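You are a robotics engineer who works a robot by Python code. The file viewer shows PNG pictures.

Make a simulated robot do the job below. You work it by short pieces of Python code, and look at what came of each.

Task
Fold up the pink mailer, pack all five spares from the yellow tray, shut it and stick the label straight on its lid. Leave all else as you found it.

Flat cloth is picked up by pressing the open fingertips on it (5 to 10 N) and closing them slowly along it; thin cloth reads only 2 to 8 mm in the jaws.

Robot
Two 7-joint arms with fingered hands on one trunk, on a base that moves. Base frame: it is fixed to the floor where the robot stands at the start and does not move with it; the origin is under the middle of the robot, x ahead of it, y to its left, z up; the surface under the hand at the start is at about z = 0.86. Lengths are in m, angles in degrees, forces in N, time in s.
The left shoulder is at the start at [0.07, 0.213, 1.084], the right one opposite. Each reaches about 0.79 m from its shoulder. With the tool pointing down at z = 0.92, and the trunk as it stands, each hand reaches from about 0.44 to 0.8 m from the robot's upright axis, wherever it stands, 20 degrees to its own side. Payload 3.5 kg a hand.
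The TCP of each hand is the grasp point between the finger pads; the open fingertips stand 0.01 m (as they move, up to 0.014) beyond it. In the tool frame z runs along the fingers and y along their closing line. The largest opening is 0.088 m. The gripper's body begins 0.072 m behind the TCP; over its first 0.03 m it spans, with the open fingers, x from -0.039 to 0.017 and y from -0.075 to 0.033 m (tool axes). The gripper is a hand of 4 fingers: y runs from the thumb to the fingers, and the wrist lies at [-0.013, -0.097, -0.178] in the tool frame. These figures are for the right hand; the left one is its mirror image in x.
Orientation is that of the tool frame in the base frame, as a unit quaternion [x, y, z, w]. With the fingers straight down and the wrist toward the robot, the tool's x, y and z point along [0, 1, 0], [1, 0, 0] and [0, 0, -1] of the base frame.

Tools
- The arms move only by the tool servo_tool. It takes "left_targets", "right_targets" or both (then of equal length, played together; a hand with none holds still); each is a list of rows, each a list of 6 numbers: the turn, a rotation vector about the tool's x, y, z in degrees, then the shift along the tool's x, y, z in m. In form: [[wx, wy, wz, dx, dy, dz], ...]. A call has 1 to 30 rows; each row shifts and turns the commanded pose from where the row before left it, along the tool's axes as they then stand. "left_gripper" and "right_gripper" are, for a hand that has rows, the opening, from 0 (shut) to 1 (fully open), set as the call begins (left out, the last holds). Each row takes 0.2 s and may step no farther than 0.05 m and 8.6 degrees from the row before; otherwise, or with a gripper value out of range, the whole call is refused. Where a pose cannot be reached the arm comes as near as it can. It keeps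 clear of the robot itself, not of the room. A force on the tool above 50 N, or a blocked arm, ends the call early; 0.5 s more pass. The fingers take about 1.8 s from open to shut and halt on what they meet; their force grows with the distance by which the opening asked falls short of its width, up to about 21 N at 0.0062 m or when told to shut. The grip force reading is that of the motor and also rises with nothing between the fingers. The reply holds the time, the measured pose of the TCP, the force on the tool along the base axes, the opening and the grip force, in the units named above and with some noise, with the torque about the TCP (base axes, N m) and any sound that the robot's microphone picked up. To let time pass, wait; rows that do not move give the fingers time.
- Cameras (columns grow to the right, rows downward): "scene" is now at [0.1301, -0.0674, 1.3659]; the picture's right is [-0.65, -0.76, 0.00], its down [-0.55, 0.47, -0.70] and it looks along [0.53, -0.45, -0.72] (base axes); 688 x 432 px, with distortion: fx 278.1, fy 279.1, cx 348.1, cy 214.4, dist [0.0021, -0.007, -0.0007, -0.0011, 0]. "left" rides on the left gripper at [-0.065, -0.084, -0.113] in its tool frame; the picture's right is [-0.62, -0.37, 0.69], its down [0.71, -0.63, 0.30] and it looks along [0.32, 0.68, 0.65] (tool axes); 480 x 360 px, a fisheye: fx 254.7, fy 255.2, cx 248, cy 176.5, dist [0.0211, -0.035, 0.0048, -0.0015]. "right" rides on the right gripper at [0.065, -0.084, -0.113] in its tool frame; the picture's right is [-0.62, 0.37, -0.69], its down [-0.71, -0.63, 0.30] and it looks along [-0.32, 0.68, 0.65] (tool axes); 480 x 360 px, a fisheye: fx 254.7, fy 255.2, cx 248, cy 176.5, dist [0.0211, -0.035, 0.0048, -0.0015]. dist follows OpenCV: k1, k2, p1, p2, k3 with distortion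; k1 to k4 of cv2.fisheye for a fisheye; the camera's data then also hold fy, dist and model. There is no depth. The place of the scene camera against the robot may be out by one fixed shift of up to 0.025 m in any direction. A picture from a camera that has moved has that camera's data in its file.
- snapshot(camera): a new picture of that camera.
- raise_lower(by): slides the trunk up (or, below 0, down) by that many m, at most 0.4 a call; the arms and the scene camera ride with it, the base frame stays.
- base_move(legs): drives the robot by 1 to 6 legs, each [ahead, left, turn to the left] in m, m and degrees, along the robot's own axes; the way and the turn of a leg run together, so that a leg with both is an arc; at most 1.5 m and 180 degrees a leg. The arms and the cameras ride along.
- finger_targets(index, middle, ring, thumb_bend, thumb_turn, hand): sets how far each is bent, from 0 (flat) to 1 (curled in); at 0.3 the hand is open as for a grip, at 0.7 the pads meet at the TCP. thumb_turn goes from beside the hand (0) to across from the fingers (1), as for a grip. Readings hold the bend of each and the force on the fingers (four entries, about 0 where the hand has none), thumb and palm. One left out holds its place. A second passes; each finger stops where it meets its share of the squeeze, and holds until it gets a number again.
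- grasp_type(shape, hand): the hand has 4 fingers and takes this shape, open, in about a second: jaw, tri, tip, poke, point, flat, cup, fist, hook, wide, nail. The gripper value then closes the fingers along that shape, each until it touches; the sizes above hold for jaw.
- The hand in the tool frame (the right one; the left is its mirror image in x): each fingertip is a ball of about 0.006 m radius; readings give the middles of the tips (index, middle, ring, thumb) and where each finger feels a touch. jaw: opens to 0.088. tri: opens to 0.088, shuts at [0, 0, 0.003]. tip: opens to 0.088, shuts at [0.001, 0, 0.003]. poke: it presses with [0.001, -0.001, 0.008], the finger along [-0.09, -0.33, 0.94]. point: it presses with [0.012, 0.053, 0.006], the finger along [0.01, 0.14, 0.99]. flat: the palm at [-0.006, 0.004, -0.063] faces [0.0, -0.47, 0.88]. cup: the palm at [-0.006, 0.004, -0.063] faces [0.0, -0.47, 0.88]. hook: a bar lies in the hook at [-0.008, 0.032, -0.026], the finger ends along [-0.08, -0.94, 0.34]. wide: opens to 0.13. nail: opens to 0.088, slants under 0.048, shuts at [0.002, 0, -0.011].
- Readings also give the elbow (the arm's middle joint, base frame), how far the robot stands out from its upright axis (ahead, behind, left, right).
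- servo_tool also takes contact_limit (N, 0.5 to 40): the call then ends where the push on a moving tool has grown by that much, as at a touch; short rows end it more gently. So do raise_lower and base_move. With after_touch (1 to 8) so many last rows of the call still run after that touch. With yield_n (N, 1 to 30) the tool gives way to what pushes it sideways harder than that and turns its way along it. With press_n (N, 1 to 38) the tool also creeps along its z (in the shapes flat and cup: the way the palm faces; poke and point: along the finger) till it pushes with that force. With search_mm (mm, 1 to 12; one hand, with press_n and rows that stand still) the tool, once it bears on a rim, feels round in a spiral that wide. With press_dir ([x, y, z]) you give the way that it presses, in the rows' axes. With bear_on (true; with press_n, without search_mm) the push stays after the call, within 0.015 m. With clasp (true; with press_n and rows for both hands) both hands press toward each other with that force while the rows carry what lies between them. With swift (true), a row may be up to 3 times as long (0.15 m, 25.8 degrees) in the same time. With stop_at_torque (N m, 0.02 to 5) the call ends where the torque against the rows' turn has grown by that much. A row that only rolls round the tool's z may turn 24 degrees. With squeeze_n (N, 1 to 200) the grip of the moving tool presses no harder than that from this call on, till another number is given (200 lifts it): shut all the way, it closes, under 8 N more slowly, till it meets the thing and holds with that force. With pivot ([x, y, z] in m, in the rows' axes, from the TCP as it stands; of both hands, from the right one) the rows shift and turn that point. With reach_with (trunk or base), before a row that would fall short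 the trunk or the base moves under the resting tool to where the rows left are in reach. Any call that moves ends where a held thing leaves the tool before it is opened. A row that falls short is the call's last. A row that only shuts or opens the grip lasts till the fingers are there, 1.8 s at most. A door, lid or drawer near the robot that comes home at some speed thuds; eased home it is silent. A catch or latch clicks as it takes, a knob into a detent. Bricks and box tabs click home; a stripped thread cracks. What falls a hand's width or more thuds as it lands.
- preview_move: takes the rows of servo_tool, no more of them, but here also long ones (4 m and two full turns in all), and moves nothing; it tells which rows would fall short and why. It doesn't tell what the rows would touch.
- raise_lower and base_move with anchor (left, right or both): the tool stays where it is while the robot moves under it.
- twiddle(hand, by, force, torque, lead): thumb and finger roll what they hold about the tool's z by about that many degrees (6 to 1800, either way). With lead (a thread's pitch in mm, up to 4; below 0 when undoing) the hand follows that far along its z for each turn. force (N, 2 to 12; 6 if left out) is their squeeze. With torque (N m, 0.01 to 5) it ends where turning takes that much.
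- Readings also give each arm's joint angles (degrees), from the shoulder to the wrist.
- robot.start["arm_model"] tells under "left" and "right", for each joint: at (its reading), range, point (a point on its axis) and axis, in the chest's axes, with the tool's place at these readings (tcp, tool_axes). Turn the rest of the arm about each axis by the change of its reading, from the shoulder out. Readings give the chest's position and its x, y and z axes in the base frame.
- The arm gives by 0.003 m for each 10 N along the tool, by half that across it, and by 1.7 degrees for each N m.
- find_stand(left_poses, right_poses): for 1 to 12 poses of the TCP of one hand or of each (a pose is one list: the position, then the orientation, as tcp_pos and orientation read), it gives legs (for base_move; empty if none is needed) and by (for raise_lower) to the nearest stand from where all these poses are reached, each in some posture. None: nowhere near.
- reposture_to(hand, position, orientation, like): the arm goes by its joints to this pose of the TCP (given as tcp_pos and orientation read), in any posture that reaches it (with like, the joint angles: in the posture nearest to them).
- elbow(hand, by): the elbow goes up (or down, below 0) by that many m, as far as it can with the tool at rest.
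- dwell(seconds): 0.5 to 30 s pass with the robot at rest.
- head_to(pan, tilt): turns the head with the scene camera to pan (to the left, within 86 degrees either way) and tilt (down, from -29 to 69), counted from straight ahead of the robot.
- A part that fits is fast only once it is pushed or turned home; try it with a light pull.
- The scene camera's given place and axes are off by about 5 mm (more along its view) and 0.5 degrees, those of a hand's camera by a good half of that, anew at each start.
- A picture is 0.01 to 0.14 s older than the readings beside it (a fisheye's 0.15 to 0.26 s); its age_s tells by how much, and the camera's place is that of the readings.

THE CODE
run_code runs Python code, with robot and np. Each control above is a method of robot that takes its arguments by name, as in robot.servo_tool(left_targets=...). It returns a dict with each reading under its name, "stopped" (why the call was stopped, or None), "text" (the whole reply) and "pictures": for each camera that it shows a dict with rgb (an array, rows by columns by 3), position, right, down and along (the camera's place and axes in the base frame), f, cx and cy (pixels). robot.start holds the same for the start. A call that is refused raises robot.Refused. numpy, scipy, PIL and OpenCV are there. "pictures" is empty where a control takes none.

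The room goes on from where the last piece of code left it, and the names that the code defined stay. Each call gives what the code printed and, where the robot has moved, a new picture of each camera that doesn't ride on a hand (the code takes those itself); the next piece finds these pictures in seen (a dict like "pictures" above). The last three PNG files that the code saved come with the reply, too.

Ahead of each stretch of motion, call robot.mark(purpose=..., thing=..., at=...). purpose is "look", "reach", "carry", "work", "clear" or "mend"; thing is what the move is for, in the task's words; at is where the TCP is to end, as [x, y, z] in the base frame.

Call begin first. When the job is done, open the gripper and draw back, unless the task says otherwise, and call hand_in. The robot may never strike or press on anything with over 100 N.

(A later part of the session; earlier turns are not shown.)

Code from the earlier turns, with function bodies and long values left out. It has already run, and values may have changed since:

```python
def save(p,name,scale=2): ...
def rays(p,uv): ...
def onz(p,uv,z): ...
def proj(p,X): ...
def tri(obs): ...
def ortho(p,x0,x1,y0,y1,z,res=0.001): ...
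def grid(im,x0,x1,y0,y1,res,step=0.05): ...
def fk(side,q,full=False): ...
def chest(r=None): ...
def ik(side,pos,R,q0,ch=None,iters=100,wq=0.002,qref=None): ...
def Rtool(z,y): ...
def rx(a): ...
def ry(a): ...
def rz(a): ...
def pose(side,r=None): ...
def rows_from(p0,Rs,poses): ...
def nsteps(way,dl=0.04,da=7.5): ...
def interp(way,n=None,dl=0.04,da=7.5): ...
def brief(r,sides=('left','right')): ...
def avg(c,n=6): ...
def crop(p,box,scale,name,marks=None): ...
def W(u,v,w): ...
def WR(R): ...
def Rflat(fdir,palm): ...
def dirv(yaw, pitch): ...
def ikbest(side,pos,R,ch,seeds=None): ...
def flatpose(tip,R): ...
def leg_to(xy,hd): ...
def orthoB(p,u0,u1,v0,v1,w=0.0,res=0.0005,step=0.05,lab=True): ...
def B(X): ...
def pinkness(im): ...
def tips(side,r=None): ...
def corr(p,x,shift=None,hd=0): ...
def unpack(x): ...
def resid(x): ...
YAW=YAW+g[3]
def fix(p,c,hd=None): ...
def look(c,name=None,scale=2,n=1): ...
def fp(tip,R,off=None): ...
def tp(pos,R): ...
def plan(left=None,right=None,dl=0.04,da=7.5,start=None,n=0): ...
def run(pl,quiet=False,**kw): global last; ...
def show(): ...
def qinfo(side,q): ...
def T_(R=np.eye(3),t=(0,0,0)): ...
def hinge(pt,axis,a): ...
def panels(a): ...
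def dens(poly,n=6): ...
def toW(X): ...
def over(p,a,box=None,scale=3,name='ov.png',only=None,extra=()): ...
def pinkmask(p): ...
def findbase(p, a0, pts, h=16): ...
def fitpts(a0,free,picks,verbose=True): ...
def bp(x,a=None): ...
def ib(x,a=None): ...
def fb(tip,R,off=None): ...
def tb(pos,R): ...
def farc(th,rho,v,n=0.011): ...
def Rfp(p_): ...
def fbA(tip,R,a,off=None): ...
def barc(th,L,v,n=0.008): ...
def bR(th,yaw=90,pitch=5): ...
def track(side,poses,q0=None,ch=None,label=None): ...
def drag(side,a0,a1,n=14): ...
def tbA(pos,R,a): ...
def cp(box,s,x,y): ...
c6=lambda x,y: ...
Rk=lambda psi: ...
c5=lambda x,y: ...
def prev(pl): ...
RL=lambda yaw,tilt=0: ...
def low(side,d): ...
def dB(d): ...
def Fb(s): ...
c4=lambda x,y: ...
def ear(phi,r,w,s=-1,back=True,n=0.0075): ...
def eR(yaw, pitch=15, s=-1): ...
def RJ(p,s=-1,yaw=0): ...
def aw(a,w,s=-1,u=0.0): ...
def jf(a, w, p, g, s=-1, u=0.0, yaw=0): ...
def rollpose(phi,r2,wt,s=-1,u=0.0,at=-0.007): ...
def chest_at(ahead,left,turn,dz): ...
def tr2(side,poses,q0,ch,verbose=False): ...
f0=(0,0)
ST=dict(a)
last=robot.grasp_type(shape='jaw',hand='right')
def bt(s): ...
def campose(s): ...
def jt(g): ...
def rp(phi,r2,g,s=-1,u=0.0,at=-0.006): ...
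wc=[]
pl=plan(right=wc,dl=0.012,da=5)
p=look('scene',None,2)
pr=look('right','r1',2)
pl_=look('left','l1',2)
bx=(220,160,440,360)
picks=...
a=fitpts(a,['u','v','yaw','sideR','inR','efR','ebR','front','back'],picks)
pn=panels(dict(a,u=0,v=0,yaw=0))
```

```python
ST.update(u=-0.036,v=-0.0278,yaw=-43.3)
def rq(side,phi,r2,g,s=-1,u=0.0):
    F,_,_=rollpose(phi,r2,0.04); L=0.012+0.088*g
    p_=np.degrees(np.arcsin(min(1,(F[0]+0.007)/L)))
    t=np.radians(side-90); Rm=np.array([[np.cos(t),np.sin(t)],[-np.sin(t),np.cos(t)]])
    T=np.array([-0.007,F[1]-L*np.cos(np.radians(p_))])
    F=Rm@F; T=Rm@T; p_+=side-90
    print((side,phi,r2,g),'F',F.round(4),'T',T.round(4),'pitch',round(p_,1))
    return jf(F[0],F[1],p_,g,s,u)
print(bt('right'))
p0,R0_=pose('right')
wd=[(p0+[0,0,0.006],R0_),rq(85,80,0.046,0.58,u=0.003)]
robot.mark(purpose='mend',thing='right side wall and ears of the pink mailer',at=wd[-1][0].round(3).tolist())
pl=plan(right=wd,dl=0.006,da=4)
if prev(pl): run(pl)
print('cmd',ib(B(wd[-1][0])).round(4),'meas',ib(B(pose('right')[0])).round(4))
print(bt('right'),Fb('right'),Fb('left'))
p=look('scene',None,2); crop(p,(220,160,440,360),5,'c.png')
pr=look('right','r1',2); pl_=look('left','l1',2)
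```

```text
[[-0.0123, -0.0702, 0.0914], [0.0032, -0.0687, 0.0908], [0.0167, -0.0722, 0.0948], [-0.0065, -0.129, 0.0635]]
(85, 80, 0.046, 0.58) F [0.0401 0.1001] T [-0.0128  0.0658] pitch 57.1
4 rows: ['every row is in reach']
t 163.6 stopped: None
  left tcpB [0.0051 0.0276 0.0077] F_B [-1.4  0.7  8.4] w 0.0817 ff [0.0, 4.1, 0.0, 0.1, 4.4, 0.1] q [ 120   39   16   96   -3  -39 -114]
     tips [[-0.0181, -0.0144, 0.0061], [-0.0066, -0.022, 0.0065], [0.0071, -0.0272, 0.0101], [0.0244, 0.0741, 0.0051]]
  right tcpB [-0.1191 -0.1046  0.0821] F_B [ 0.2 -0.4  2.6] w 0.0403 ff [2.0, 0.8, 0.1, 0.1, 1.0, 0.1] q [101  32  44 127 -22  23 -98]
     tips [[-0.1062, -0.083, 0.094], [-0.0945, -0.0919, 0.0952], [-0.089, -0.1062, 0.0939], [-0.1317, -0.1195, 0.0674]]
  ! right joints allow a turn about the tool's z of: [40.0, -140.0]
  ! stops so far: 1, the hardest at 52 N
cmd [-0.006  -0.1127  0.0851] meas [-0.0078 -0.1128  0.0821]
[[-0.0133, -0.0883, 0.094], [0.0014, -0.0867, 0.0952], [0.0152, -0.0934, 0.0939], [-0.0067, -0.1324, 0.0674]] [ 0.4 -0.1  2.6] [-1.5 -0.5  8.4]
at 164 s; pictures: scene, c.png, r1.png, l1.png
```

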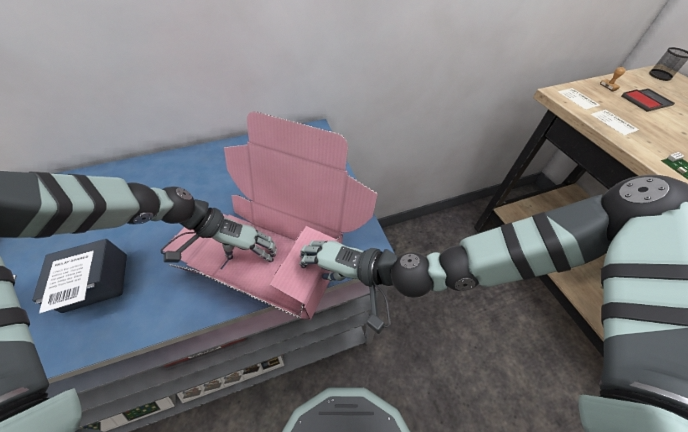

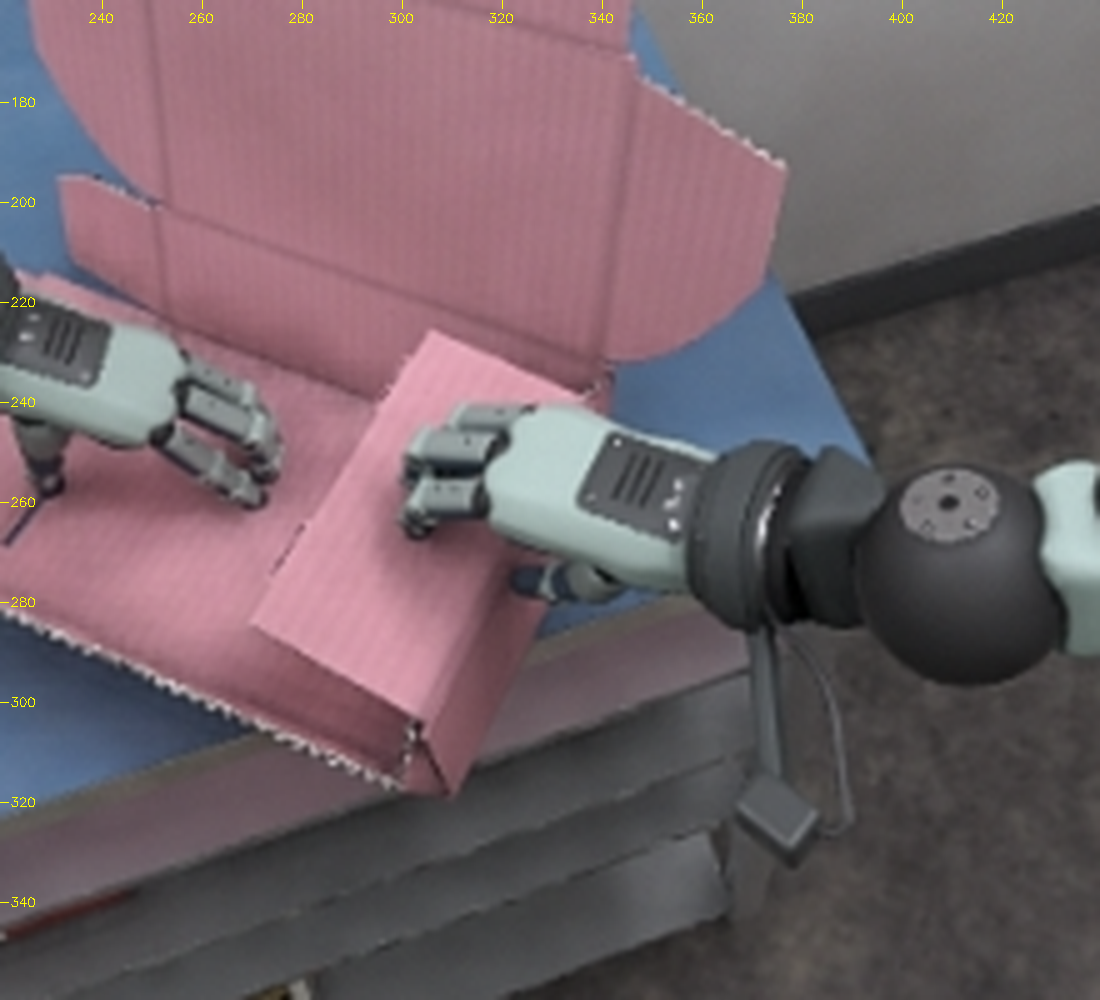

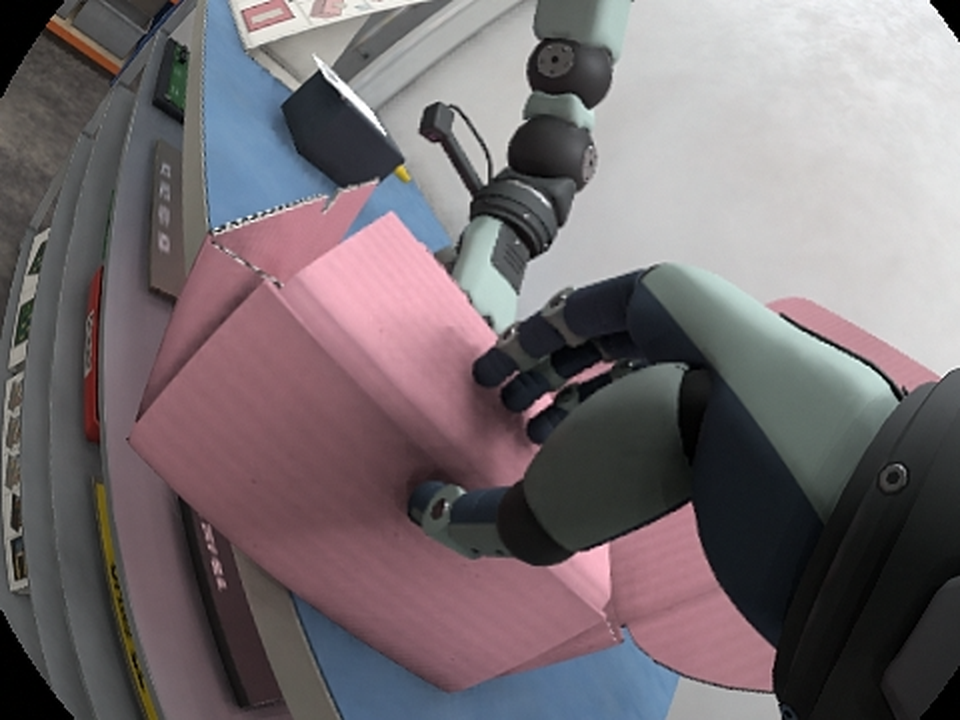

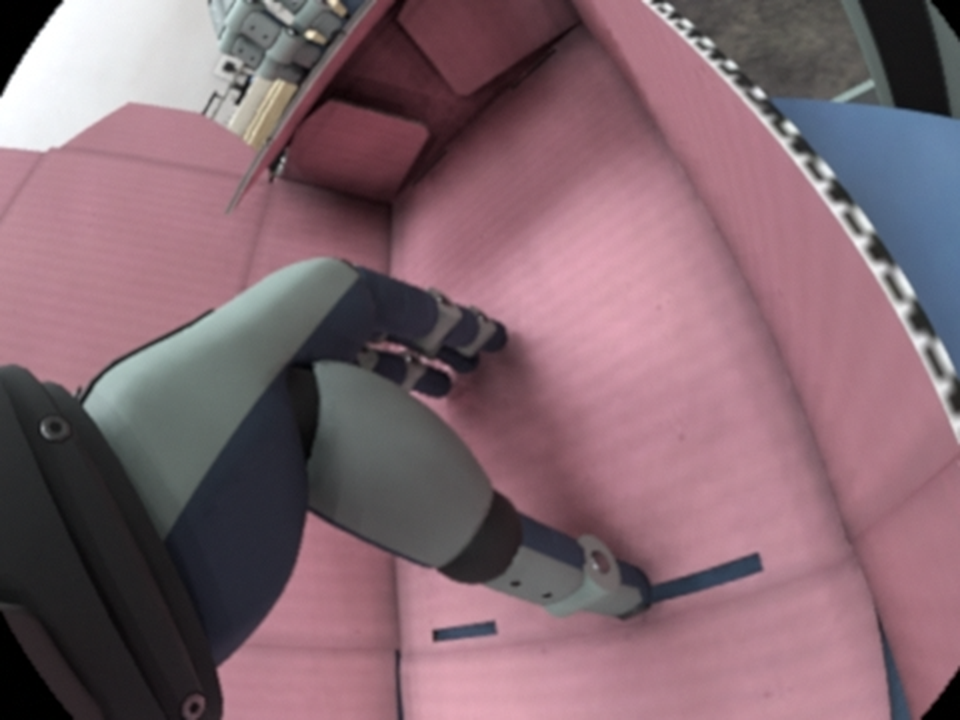

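```python
a=dict(ST,sideR=90,inR=80,efR=100,ebR=100,front=72)
picks=[(p,'inR',1,cp(bx,5,250,622)),(p,'inR',2,cp(bx,5,433,329)),(p,'sideR',0,cp(bx,5,455,797)),(p,'front',1,cp(bx,5,400,790)),(p,'back',1,cp(bx,5,610,364)),(p,'wingR',5,cp(bx,5,787,173)),
 (pr,'inR',1,cp(f0,2,390,210)),(pr,'sideR',1,cp(f0,2,266,283)),(pr,'sideR',0,cp(f0,2,129,440)),(pr,'sideR',3,cp(f0,2,452,692)),(pr,'front',1,cp(f0,2,209,234)),(pr,'back',1,cp(f0,2,623,641)),(pr,'sideR',2,cp(f0,2,601,617)),
 (pl_,'inR',2,cp(f0,2,228,213)),(pl_,'efR',1,cp(f0,2,460,97)),(pl_,'efR',2,cp(f0,2,397,18)),(pl_,'ebR',1,cp(f0,2,430,130))]
a=fitpts(a,['u','v','yaw','sideR','inR','efR','ebR','front','back'],picks)
over(pr,a,None,2,'ov.png',only=['front','back','sideR','inR','efR','ebR']); over(pl_,a,None,2,'ov2.png'); crop(pr,(50,80,230,240),6,'c3.png')
pn=panels(dict(a,u=0,v=0,yaw=0))
for k in ['efR','ebR','inR','sideR']: print(k,pn[k].round(4).tolist())
print(last['text'])
```

```text
{'u': -0.0395, 'v': -0.029, 'yaw': -42.9446, 'front': 73.5983, 'efL': -9.486, 'efR': 101.2211, 'back': 72.4437, 'ebL': -11.8184, 'lid': -2.2002, 'ebR': 106.4236, 'wingR': -0.9216, 'sideR': 90.6762, 'inR': 76.7041} res [3.3, 0.2, 2.7, 0.1, 1.6, 0.0, 3.0, -0.8, 3.4, 0.2, 3.8, -2.5, 0.1, 0.2, 2.9, -1.7, 0.2, 0.2, 1.2, -0.9, 0.6, -0.5, 3.2, -1.0, 5.2, -1.7, 0.4, -1.0, 1.2, -0.4, 0.9, -1.2, 1.8, 0.1]
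efR [[-0.0804, -0.1215, 0.0007], [-0.0098, -0.1068, 0.023], [-0.025, -0.1068, 0.0748], [-0.0529, -0.1119, 0.0791], [-0.1006, -0.1215, 0.0693]]
ebR [[0.0805, -0.1215, 0.0006], [0.0119, -0.1002, 0.0239], [0.0282, -0.1002, 0.0754], [0.0556, -0.1075, 0.0793], [0.1021, -0.1215, 0.0688]]
inR [[-0.077, -0.1193, 0.0804], [-0.0735, -0.0486, 0.0963], [0.0735, -0.0486, 0.0963], [0.077, -0.1193, 0.0804]]
sideR [[-0.0797, -0.124, -0.001], [-0.0797, -0.1231, 0.0758], [0.0797, -0.1231, 0.0758], [0.0797, -0.124, -0.001]]
time: 163.6
left_tcp_pos: [0.5145, -0.4872, 0.8705]
left_orientation: [0.95, -0.312, 0.001, 0.016]
left_ft_force: [-1.2, 1.0, 8.4]
left_wrist_torque: [0.0, -0.04, 0.1]
left_width: 0.0817
left_grip_force: 0.5
left_shape: wide
left_bend: [0.32, 0.3, 0.31, 0.35, 0.97]
left_finger forces: [0.0, 4.1, 0.0, 0.1, 4.4, 0.1]
left_fingertips: [[-0.005, 0.0477, 0.003], [0.0086, 0.0502, 0.0028], [0.0232, 0.0497, -0.0006], [-0.0004, -0.0504, 0.0011]]
left_touch: [-, [0.0072, 0.0525, 0.0093], -, [-0.0017, -0.0525, 0.0062]]
left_joint angles: [119.5, 39.4, 15.6, 95.6, -3.1, -39.1, -113.9]
left_elbow: [0.4613, -0.253, 1.2657]
right_tcp_pos: [0.3631, -0.587, 0.9449]
right_orientation: [0.455, 0.846, 0.242, 0.132]
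right_ft_force: [0.1, -0.4, 2.6]
right_wrist_torque: [0.01, -0.08, -0.02]
right_width: 0.0403
right_grip_force: 2.4
right_shape: jaw
right_bend: [0.51, 0.49, 0.55, 0.54, 1.0]
right_finger forces: [2.0, 0.8, 0.1, 0.1, 1.0, 0.1]
right_fingertips: [[0.0054, 0.0271, 0.0029], [-0.0093, 0.029, 0.0028], [-0.0231, 0.0226, 0.0004], [-0.001, -0.0244, 0.0021]]
right_touch: [[0.008, 0.0282, 0.0095], [-0.0074, 0.028, 0.0098], -, [0.0005, -0.0194, 0.006]]
right_joint angles: [100.9, 31.6, 44.4, 127.4, -21.6, 23.0, -98.1]
right_elbow: [0.0811, -0.8917, 1.2042]
right joints allow a turn about the tool's z of: [40.0, -140.0]
trunk travel left (down, up): [-0.74, 0.1]
robot x, y, heading: [0.0063, -0.4181, -34.2]
stands out: [0.523, 0.265, 0.467, 0.424]
chest position: [0.0069, -0.4201, 1.1761]
chest axes: [[0.8275, -0.5615, -0.002], [0.5615, 0.8275, 0.0002], [0.0015, -0.0012, 1.0]]
head pan, tilt: [0.0, 52.1]
stops so far: 1, the hardest at 52 N
at 164 s; pictures: ov.png, ov2.png, c3.png
```

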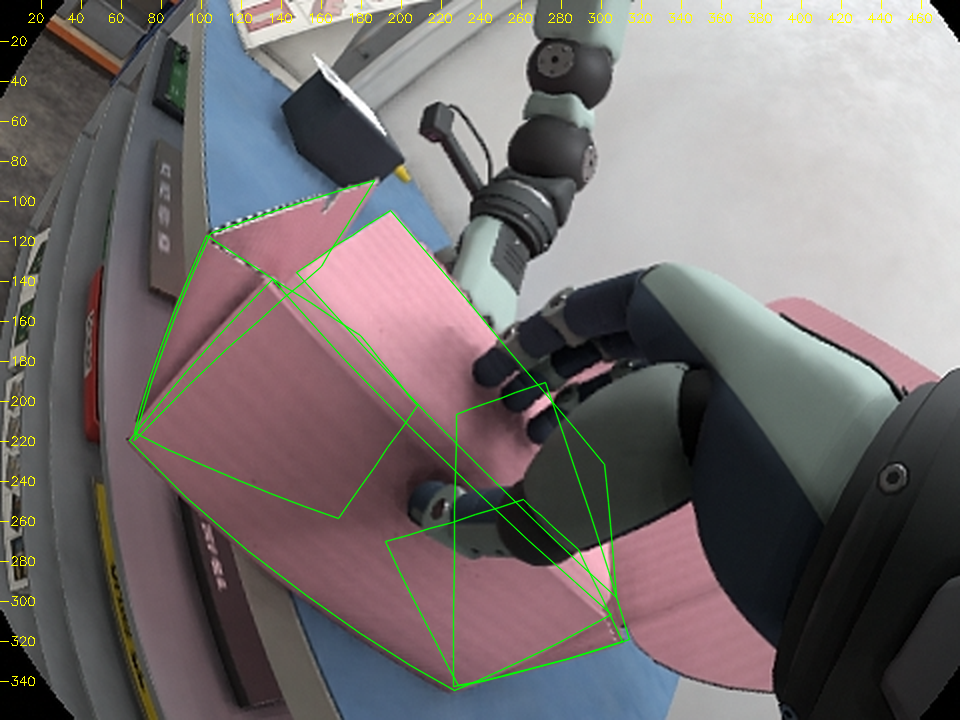

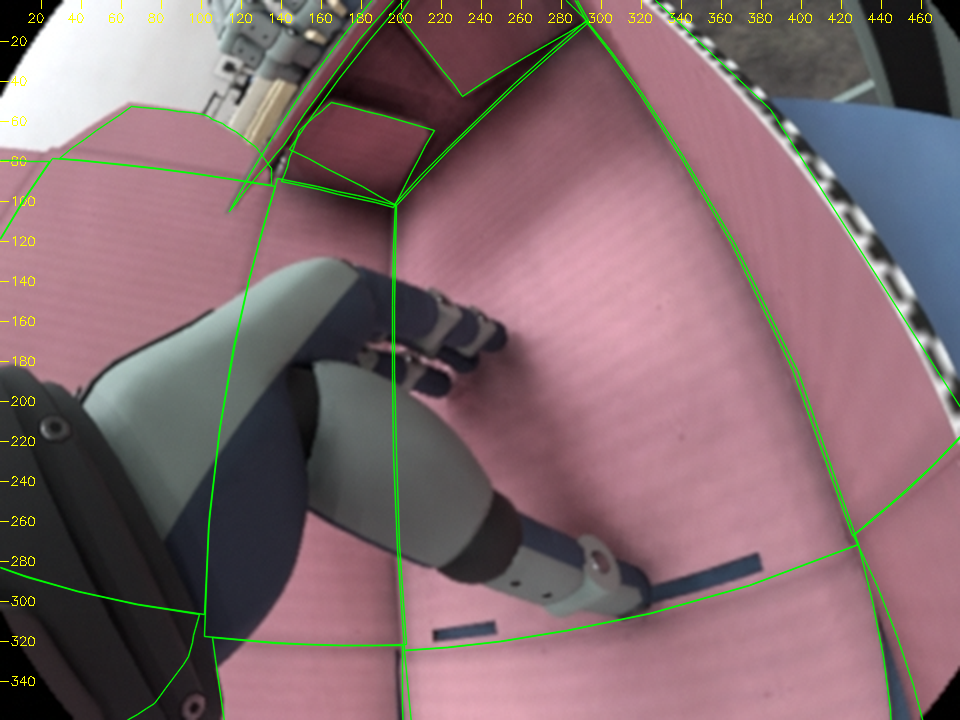

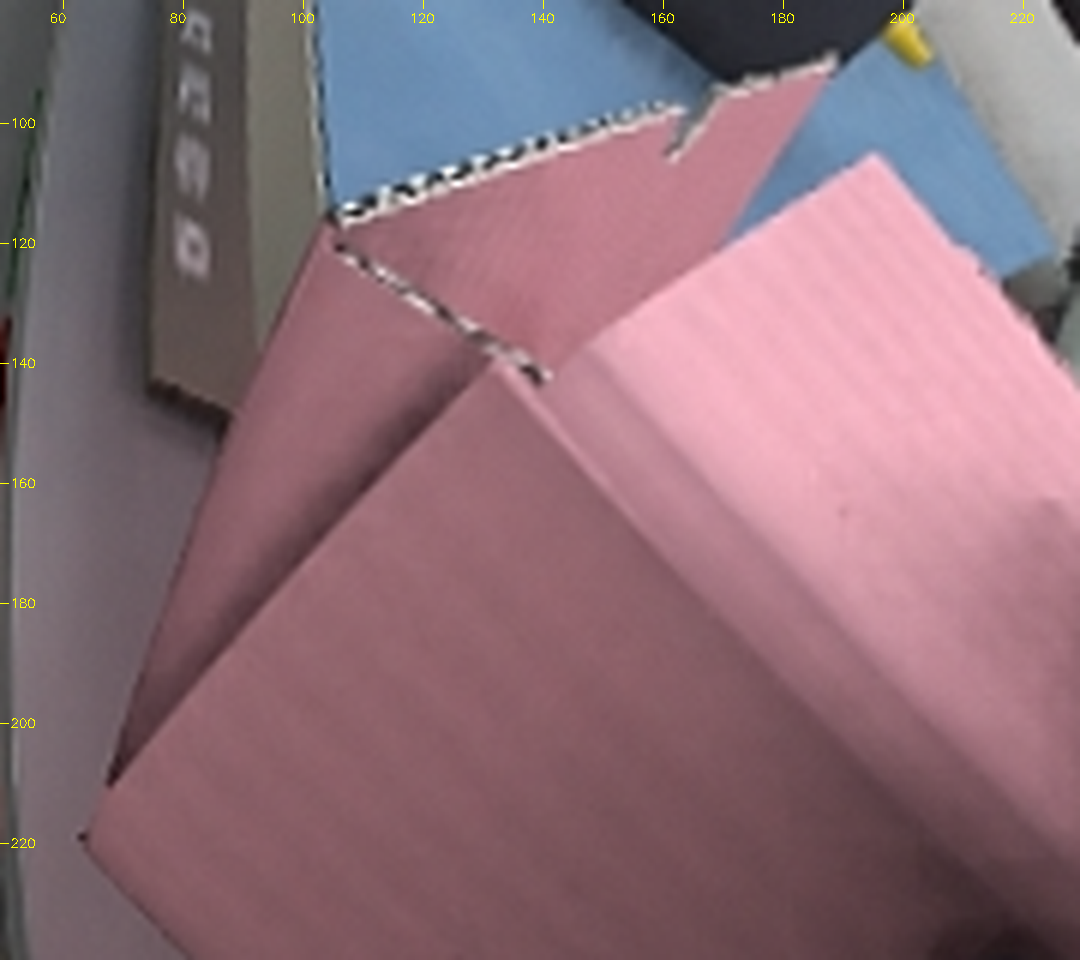

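```python
ST.update(u=-0.038,v=-0.028,yaw=-43.2)
wd=[rq(83,72,0.043,0.58,u=0.003)]
robot.mark(purpose='mend',thing='right side wall and ears of the pink mailer',at=wd[-1][0].round(3).tolist())
pl=plan(right=wd,dl=0.005,da=3)
if prev(pl): run(pl,right_gripper=0.58)
print('cmd',ib(B(wd[-1][0])).round(4),'meas',ib(B(pose('right')[0])).round(4))
print(bt('right'),Fb('right'),Fb('left'))
p=look('scene',None,2); crop(p,(220,160,440,360),5,'c.png')
pr=look('right','r1',2); pl_=look('left','l1',2)
```

```text
(83, 72, 0.043, 0.58) F [0.0303 0.106 ] T [-0.0146  0.0618] pitch 45.4
5 rows: ['every row is in reach']
t 165.7 stopped: None
  left tcpB [0.0053 0.0276 0.0078] F_B [-1.3  0.7  7.6] w 0.0827 ff [0.1, 4.2, 0.0, 0.1, 4.5, 0.0] q [ 120   40   16   96   -3  -39 -114]
     tips [[-0.0181, -0.0161, 0.0077], [-0.0065, -0.0221, 0.0068], [0.0072, -0.0272, 0.0104], [0.0246, 0.0746, 0.0055]]
  right tcpB [-0.1249 -0.11    0.0826] F_B [ 0.5 -0.6  1.3] w 0.0504 ff [0.1, 1.5, 0.0, 0.0, 0.0, 0.0] q [  89   37   43  126  -38   14 -114]
     tips [[-0.1122, -0.0888, 0.1025], [-0.1008, -0.0977, 0.103], [-0.0921, -0.1091, 0.1052], [-0.1407, -0.1263, 0.0582]]
  ! right joints allow a turn about the tool's z of: [60.0, -130.0]
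  ! stops so far: 1, the hardest at 52 N
cmd [-0.006  -0.1189  0.0857] meas [-0.0072 -0.1192  0.0826]
[[-0.0125, -0.0951, 0.1025], [0.0019, -0.0938, 0.103], [0.0161, -0.0962, 0.1052], [-0.0076, -0.142, 0.0582]] [ 0.7 -0.1  1.3] [-1.4 -0.4  7.6]
at 166 s; pictures: scene, c.png, r1.png, l1.png
```

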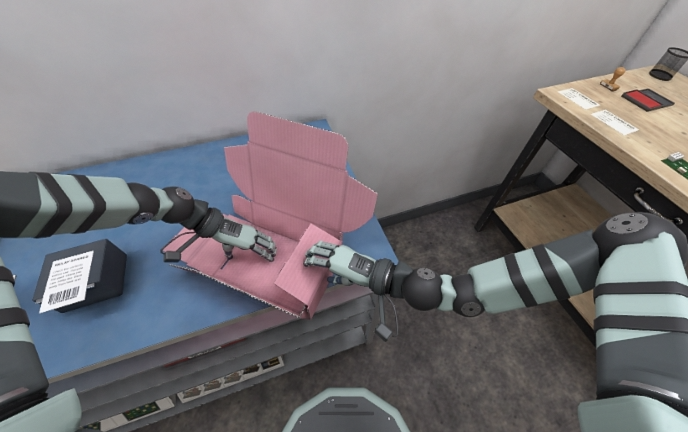

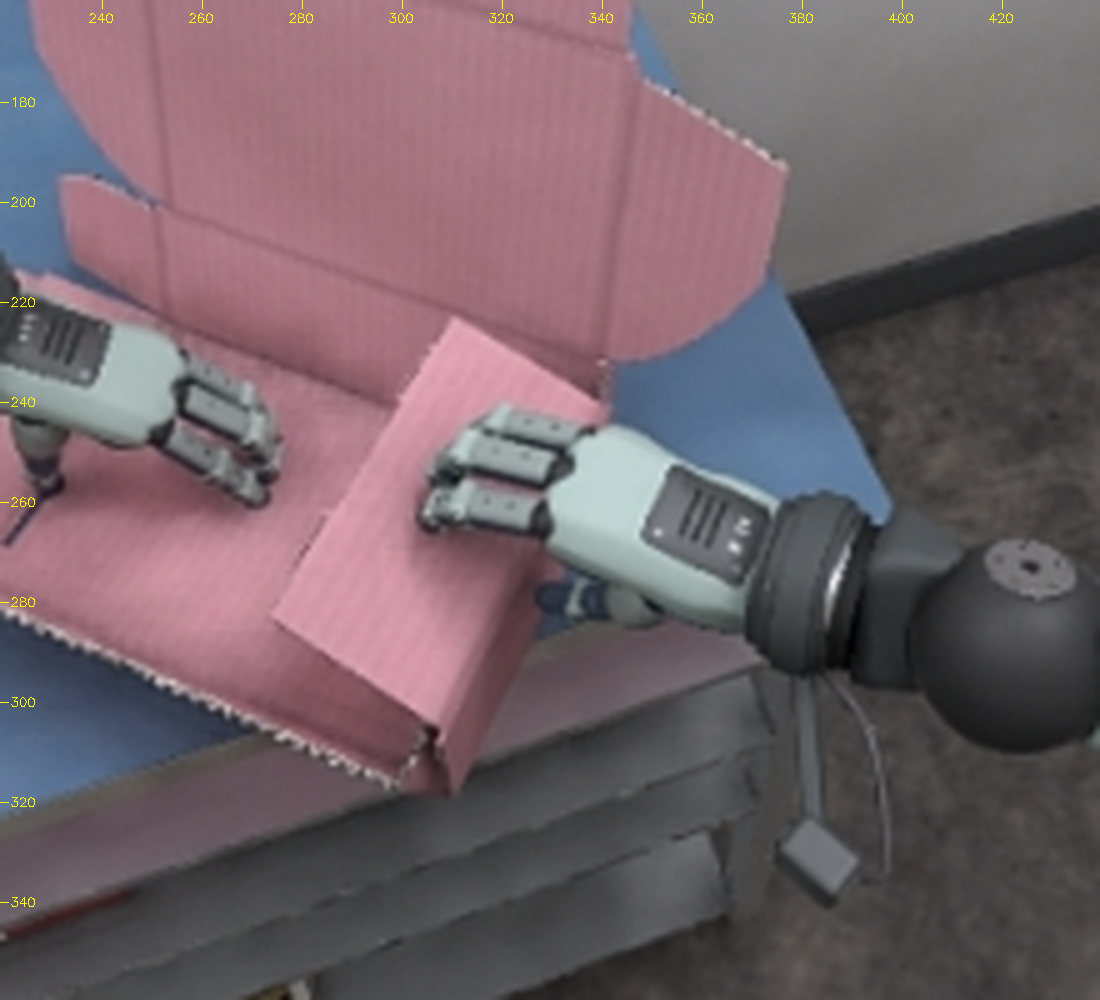

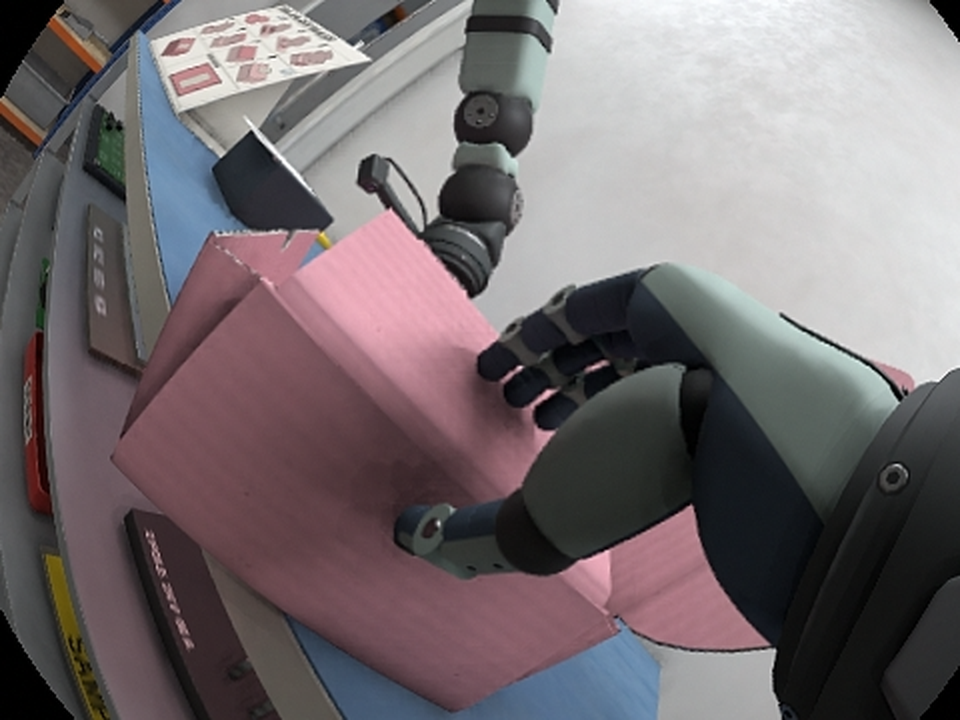

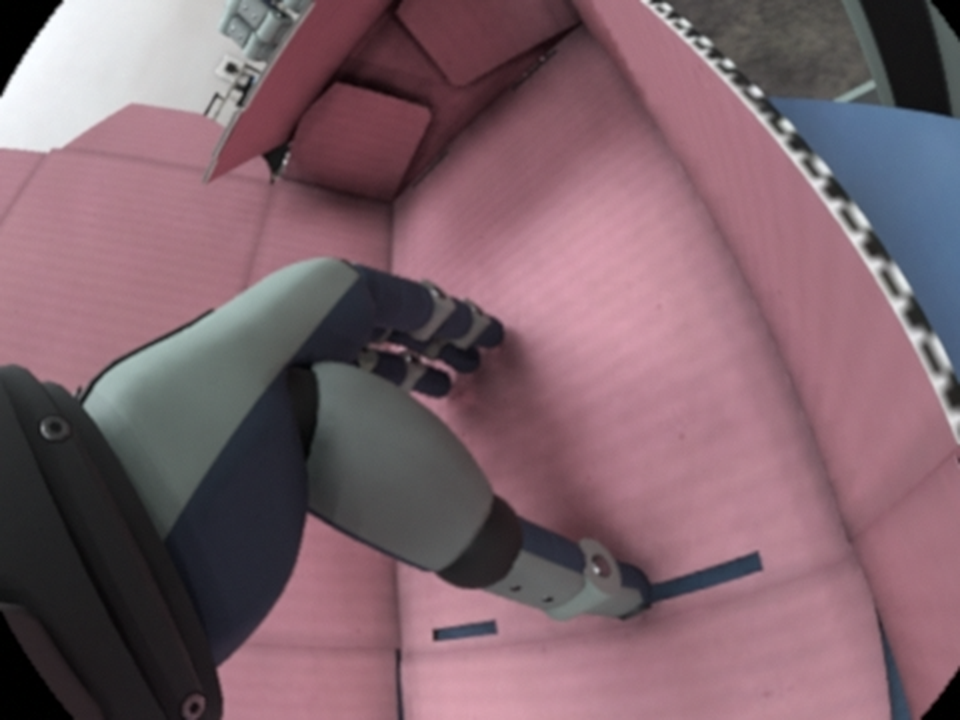

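```python
we=[rq(84,85,0.044,0.58,u=0.002),rq(84,98,0.046,0.58,u=0.002),rq(84,112,0.048,0.58,u=0.002),rq(85,126,0.05,0.58,u=0.002)]
robot.mark(purpose='work',thing='right inner wall of the pink mailer',at=we[-1][0].round(3).tolist())
pl=plan(right=we,dl=0.006,da=4)
if prev(pl): run(pl,contact_limit=7)
def chk(w,s='right'): print('cmd',ib(B(w[-1][0])).round(4),'meas',ib(B(pose(s)[0])).round(4)); print(bt(s),'FR',Fb('right'),'FL',Fb('left'))
chk(we)
p=look('scene',None,2); crop(p,(220,160,440,360),5,'c.png')
pr=look('right','r1',2); pl_=look('left','l1',2)
```

```text
(84, 85, 0.044, 0.58) F [0.0382 0.0964] T [-0.0134  0.0602] pitch 54.9
(84, 98, 0.046, 0.58) F [0.0432 0.086 ] T [-0.0131  0.0577] pitch 63.3
(84, 112, 0.048, 0.58) F [0.0457 0.0735] T [-0.0121  0.0483] pitch 66.4
(85, 126, 0.05, 0.58) F [0.046  0.0596] T [-0.0096  0.0299] pitch 61.9
10 rows: ['every row is in reach']
t 167.6 stopped: stopped in row 6 (right hand): the force on the tool changed by as much as was asked; the commanded pose now lies on the row's line, as far along as the tool got
  left tcpB [0.0054 0.0288 0.0085] F_B [-0.9 -0.5  2.6] w 0.0824 ff [0.0, 0.7, 0.1, 0.0, 1.6, 0.0] q [ 120   40   16   96   -3  -39 -114]
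     tips [[-0.0178, -0.0149, 0.0084], [-0.0056, -0.0204, 0.0067], [0.0074, -0.0259, 0.0111], [0.0245, 0.0749, 0.0062]]
  right tcpB [-0.1187 -0.104   0.0812] F_B [-0.4  1.   4.2] w 0.0498 ff [0.0, 4.0, 0.0, 0.0, 0.1, 0.1] q [104  30  44 127 -19  23 -94]
     tips [[-0.1032, -0.0796, 0.0943], [-0.0922, -0.0898, 0.0943], [-0.0826, -0.0994, 0.0975], [-0.1382, -0.1244, 0.0633]]
  ! right joints allow a turn about the tool's z of: [40.0, -140.0]
  ! stops so far: 1, the hardest at 52 N
  ! stopped in row 6 (right hand): the force on the tool changed by as much as was asked; the commanded pose now lies on the row's line, as far along as the tool got
cmd [-0.007  -0.108   0.0469] meas [-0.0068 -0.1106  0.0812]
[[-0.0122, -0.0823, 0.0943], [0.0028, -0.0822, 0.0943], [0.0164, -0.0826, 0.0975], [-0.007, -0.1388, 0.0633]] FR [-1.   0.4  4.2] FL [-0.3 -1.   2.6]
at 168 s; pictures: scene, c.png, r1.png, l1.png
```

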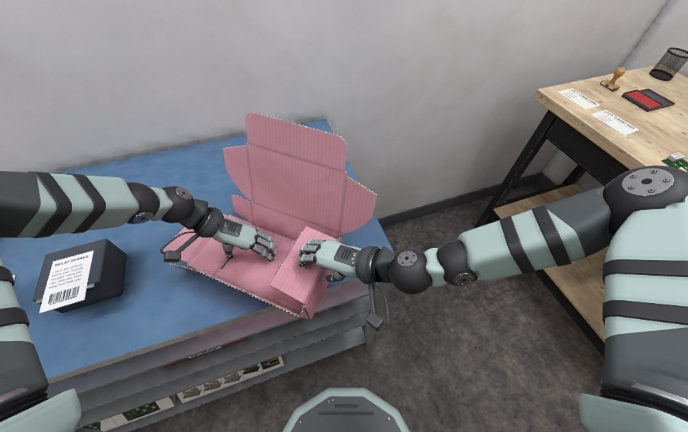

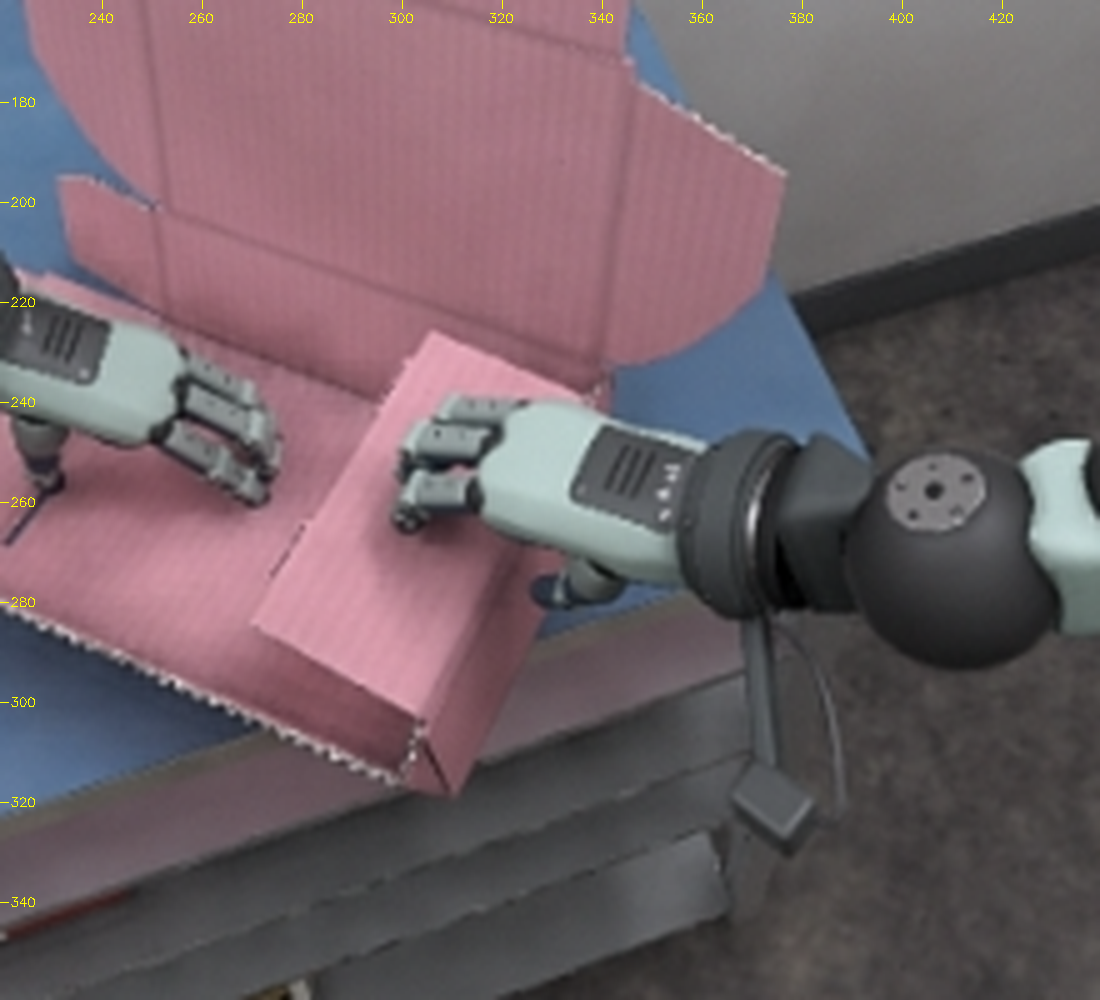

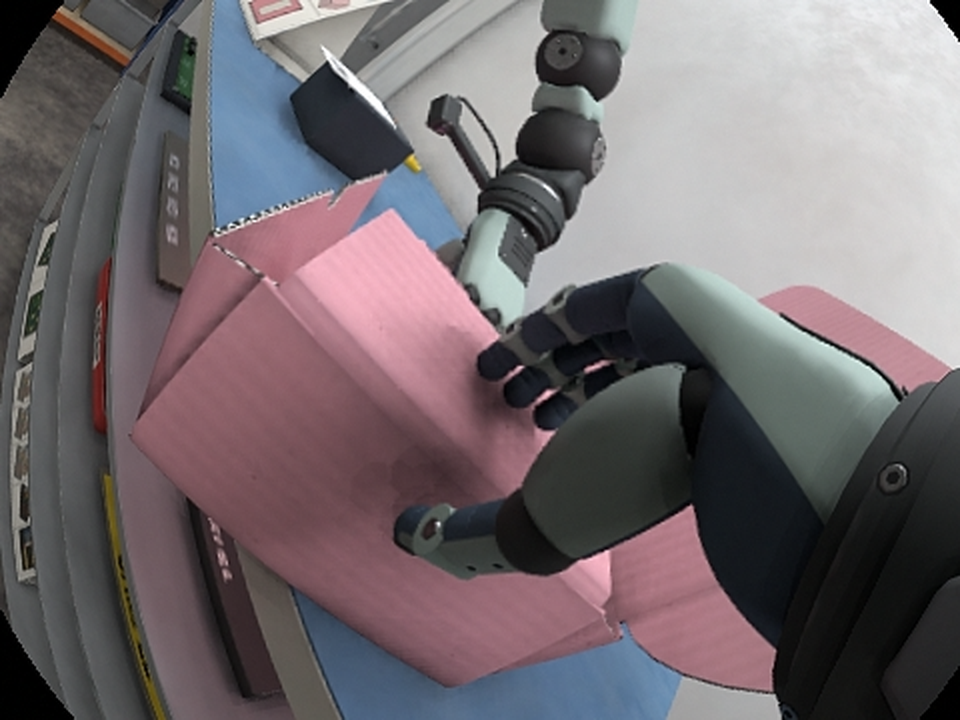

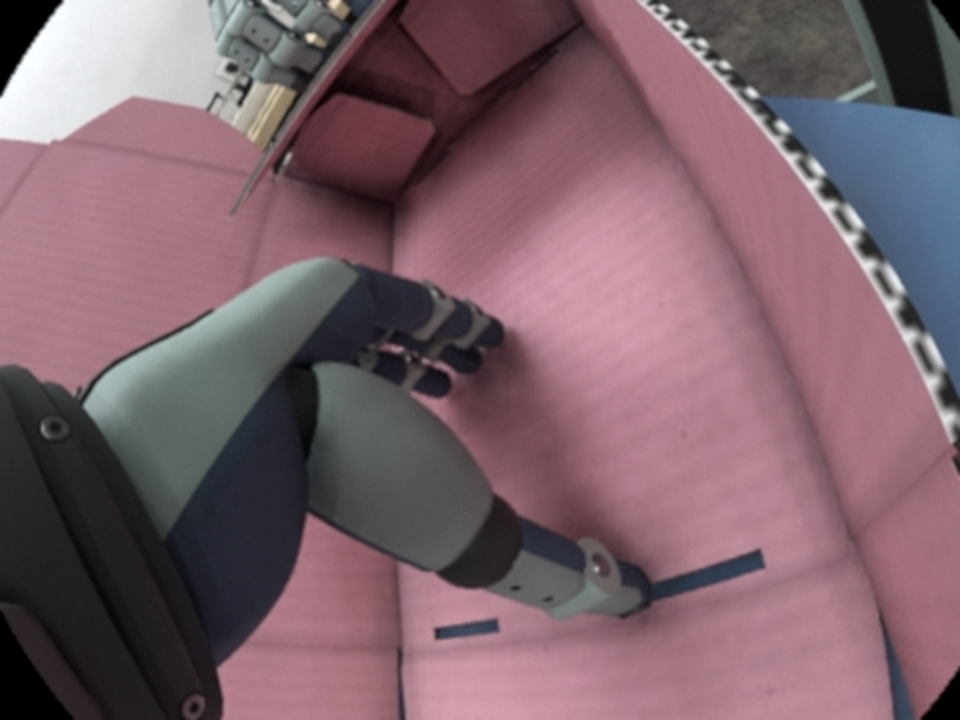

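```python
pL,RLc=pose('left'); Rb=rz(YAW+ST['yaw']).T@RLc
ring=np.array(last['left_fingertips'][2]); print(bt('left'),Rb.round(2))
cur=np.array(bt('left')[2])
wl=[fb(cur+[-0.015,0,0.05],Rb,ring),fb([-0.04,0.005,0.098],Rb,ring),fb([-0.105,-0.012,0.096],Rb,ring),fb([-0.121,-0.02,0.08],Rb,ring),fb([-0.113,-0.022,0.062],Rb,ring)]
wl2=[fb([-0.0845,-0.022,0.063],Rb,ring)]
p0,R0_=pose('right')
wr=[(p0+dB([0,-0.004,0.0]),R0_)]
robot.mark(purpose='reach',thing='front wall of the pink mailer',at=wl[-1][0].round(3).tolist())
pl=plan(left=wl,right=wr,dl=0.03)
if prev(pl):
    run(pl); chk(wl,'left'); print(bt('right'))
p=look('scene',None,2); crop(p,(150,140,400,360),4,'c.png')
pr=look('right','r1',2); pl_=look('left','l1',2)
```

```text
[[0.0057, 0.0233, 0.0084], [0.0184, 0.0277, 0.0067], [0.0317, 0.0326, 0.0111], [-0.0248, 0.1178, 0.0062]] [[ 0.94  0.35  0.03]
 [ 0.35 -0.94 -0.02]
 [ 0.02  0.03 -1.  ]]
8 rows: ['every row is in reach']
t 170.3 stopped: None
  left tcpB [-0.1373  0.0851  0.0596] F_B [-0.3  0.3 -0.6] w 0.0826 ff [0.1, 0.0, 0.1, 0.0, 0.0, 0.0] q [ 155   51   -9  133    7  -27 -123]
     tips [[-0.1607, 0.0414, 0.0595], [-0.1488, 0.0352, 0.0585], [-0.1354, 0.0303, 0.0621], [-0.1178, 0.1307, 0.0564]]
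  right tcpB [-0.1194 -0.1061  0.0818] F_B [-0.4  0.3  3.8] w 0.0498 ff [0.0, 3.7, 0.0, 0.1, 0.0, 0.0] q [104  31  44 128 -19  23 -94]
     tips [[-0.1039, -0.0817, 0.0948], [-0.093, -0.0918, 0.0949], [-0.0833, -0.1016, 0.098], [-0.139, -0.1265, 0.064]]
  ! left joints allow a turn about the tool's z of: [70.0, -30.0]
  ! right joints allow a turn about the tool's z of: [40.0, -140.0]
  ! stops so far: 1, the hardest at 52 N
cmd [-0.1519  0.0166  0.0594] meas [-0.1498  0.0145  0.0596]
[[-0.1369, -0.0334, 0.0595], [-0.1241, -0.0298, 0.0585], [-0.1109, -0.0242, 0.0621], [-0.1668, 0.0611, 0.0564]] FR [-0.5 -0.   3.8] FL [-0.4  0.1 -0.6]
[[-0.0112, -0.0843, 0.0948], [0.0036, -0.0842, 0.0949], [0.0174, -0.0846, 0.098], [-0.0061, -0.1409, 0.064]]
at 170 s; pictures: scene, c.png, r1.png, l1.png
```

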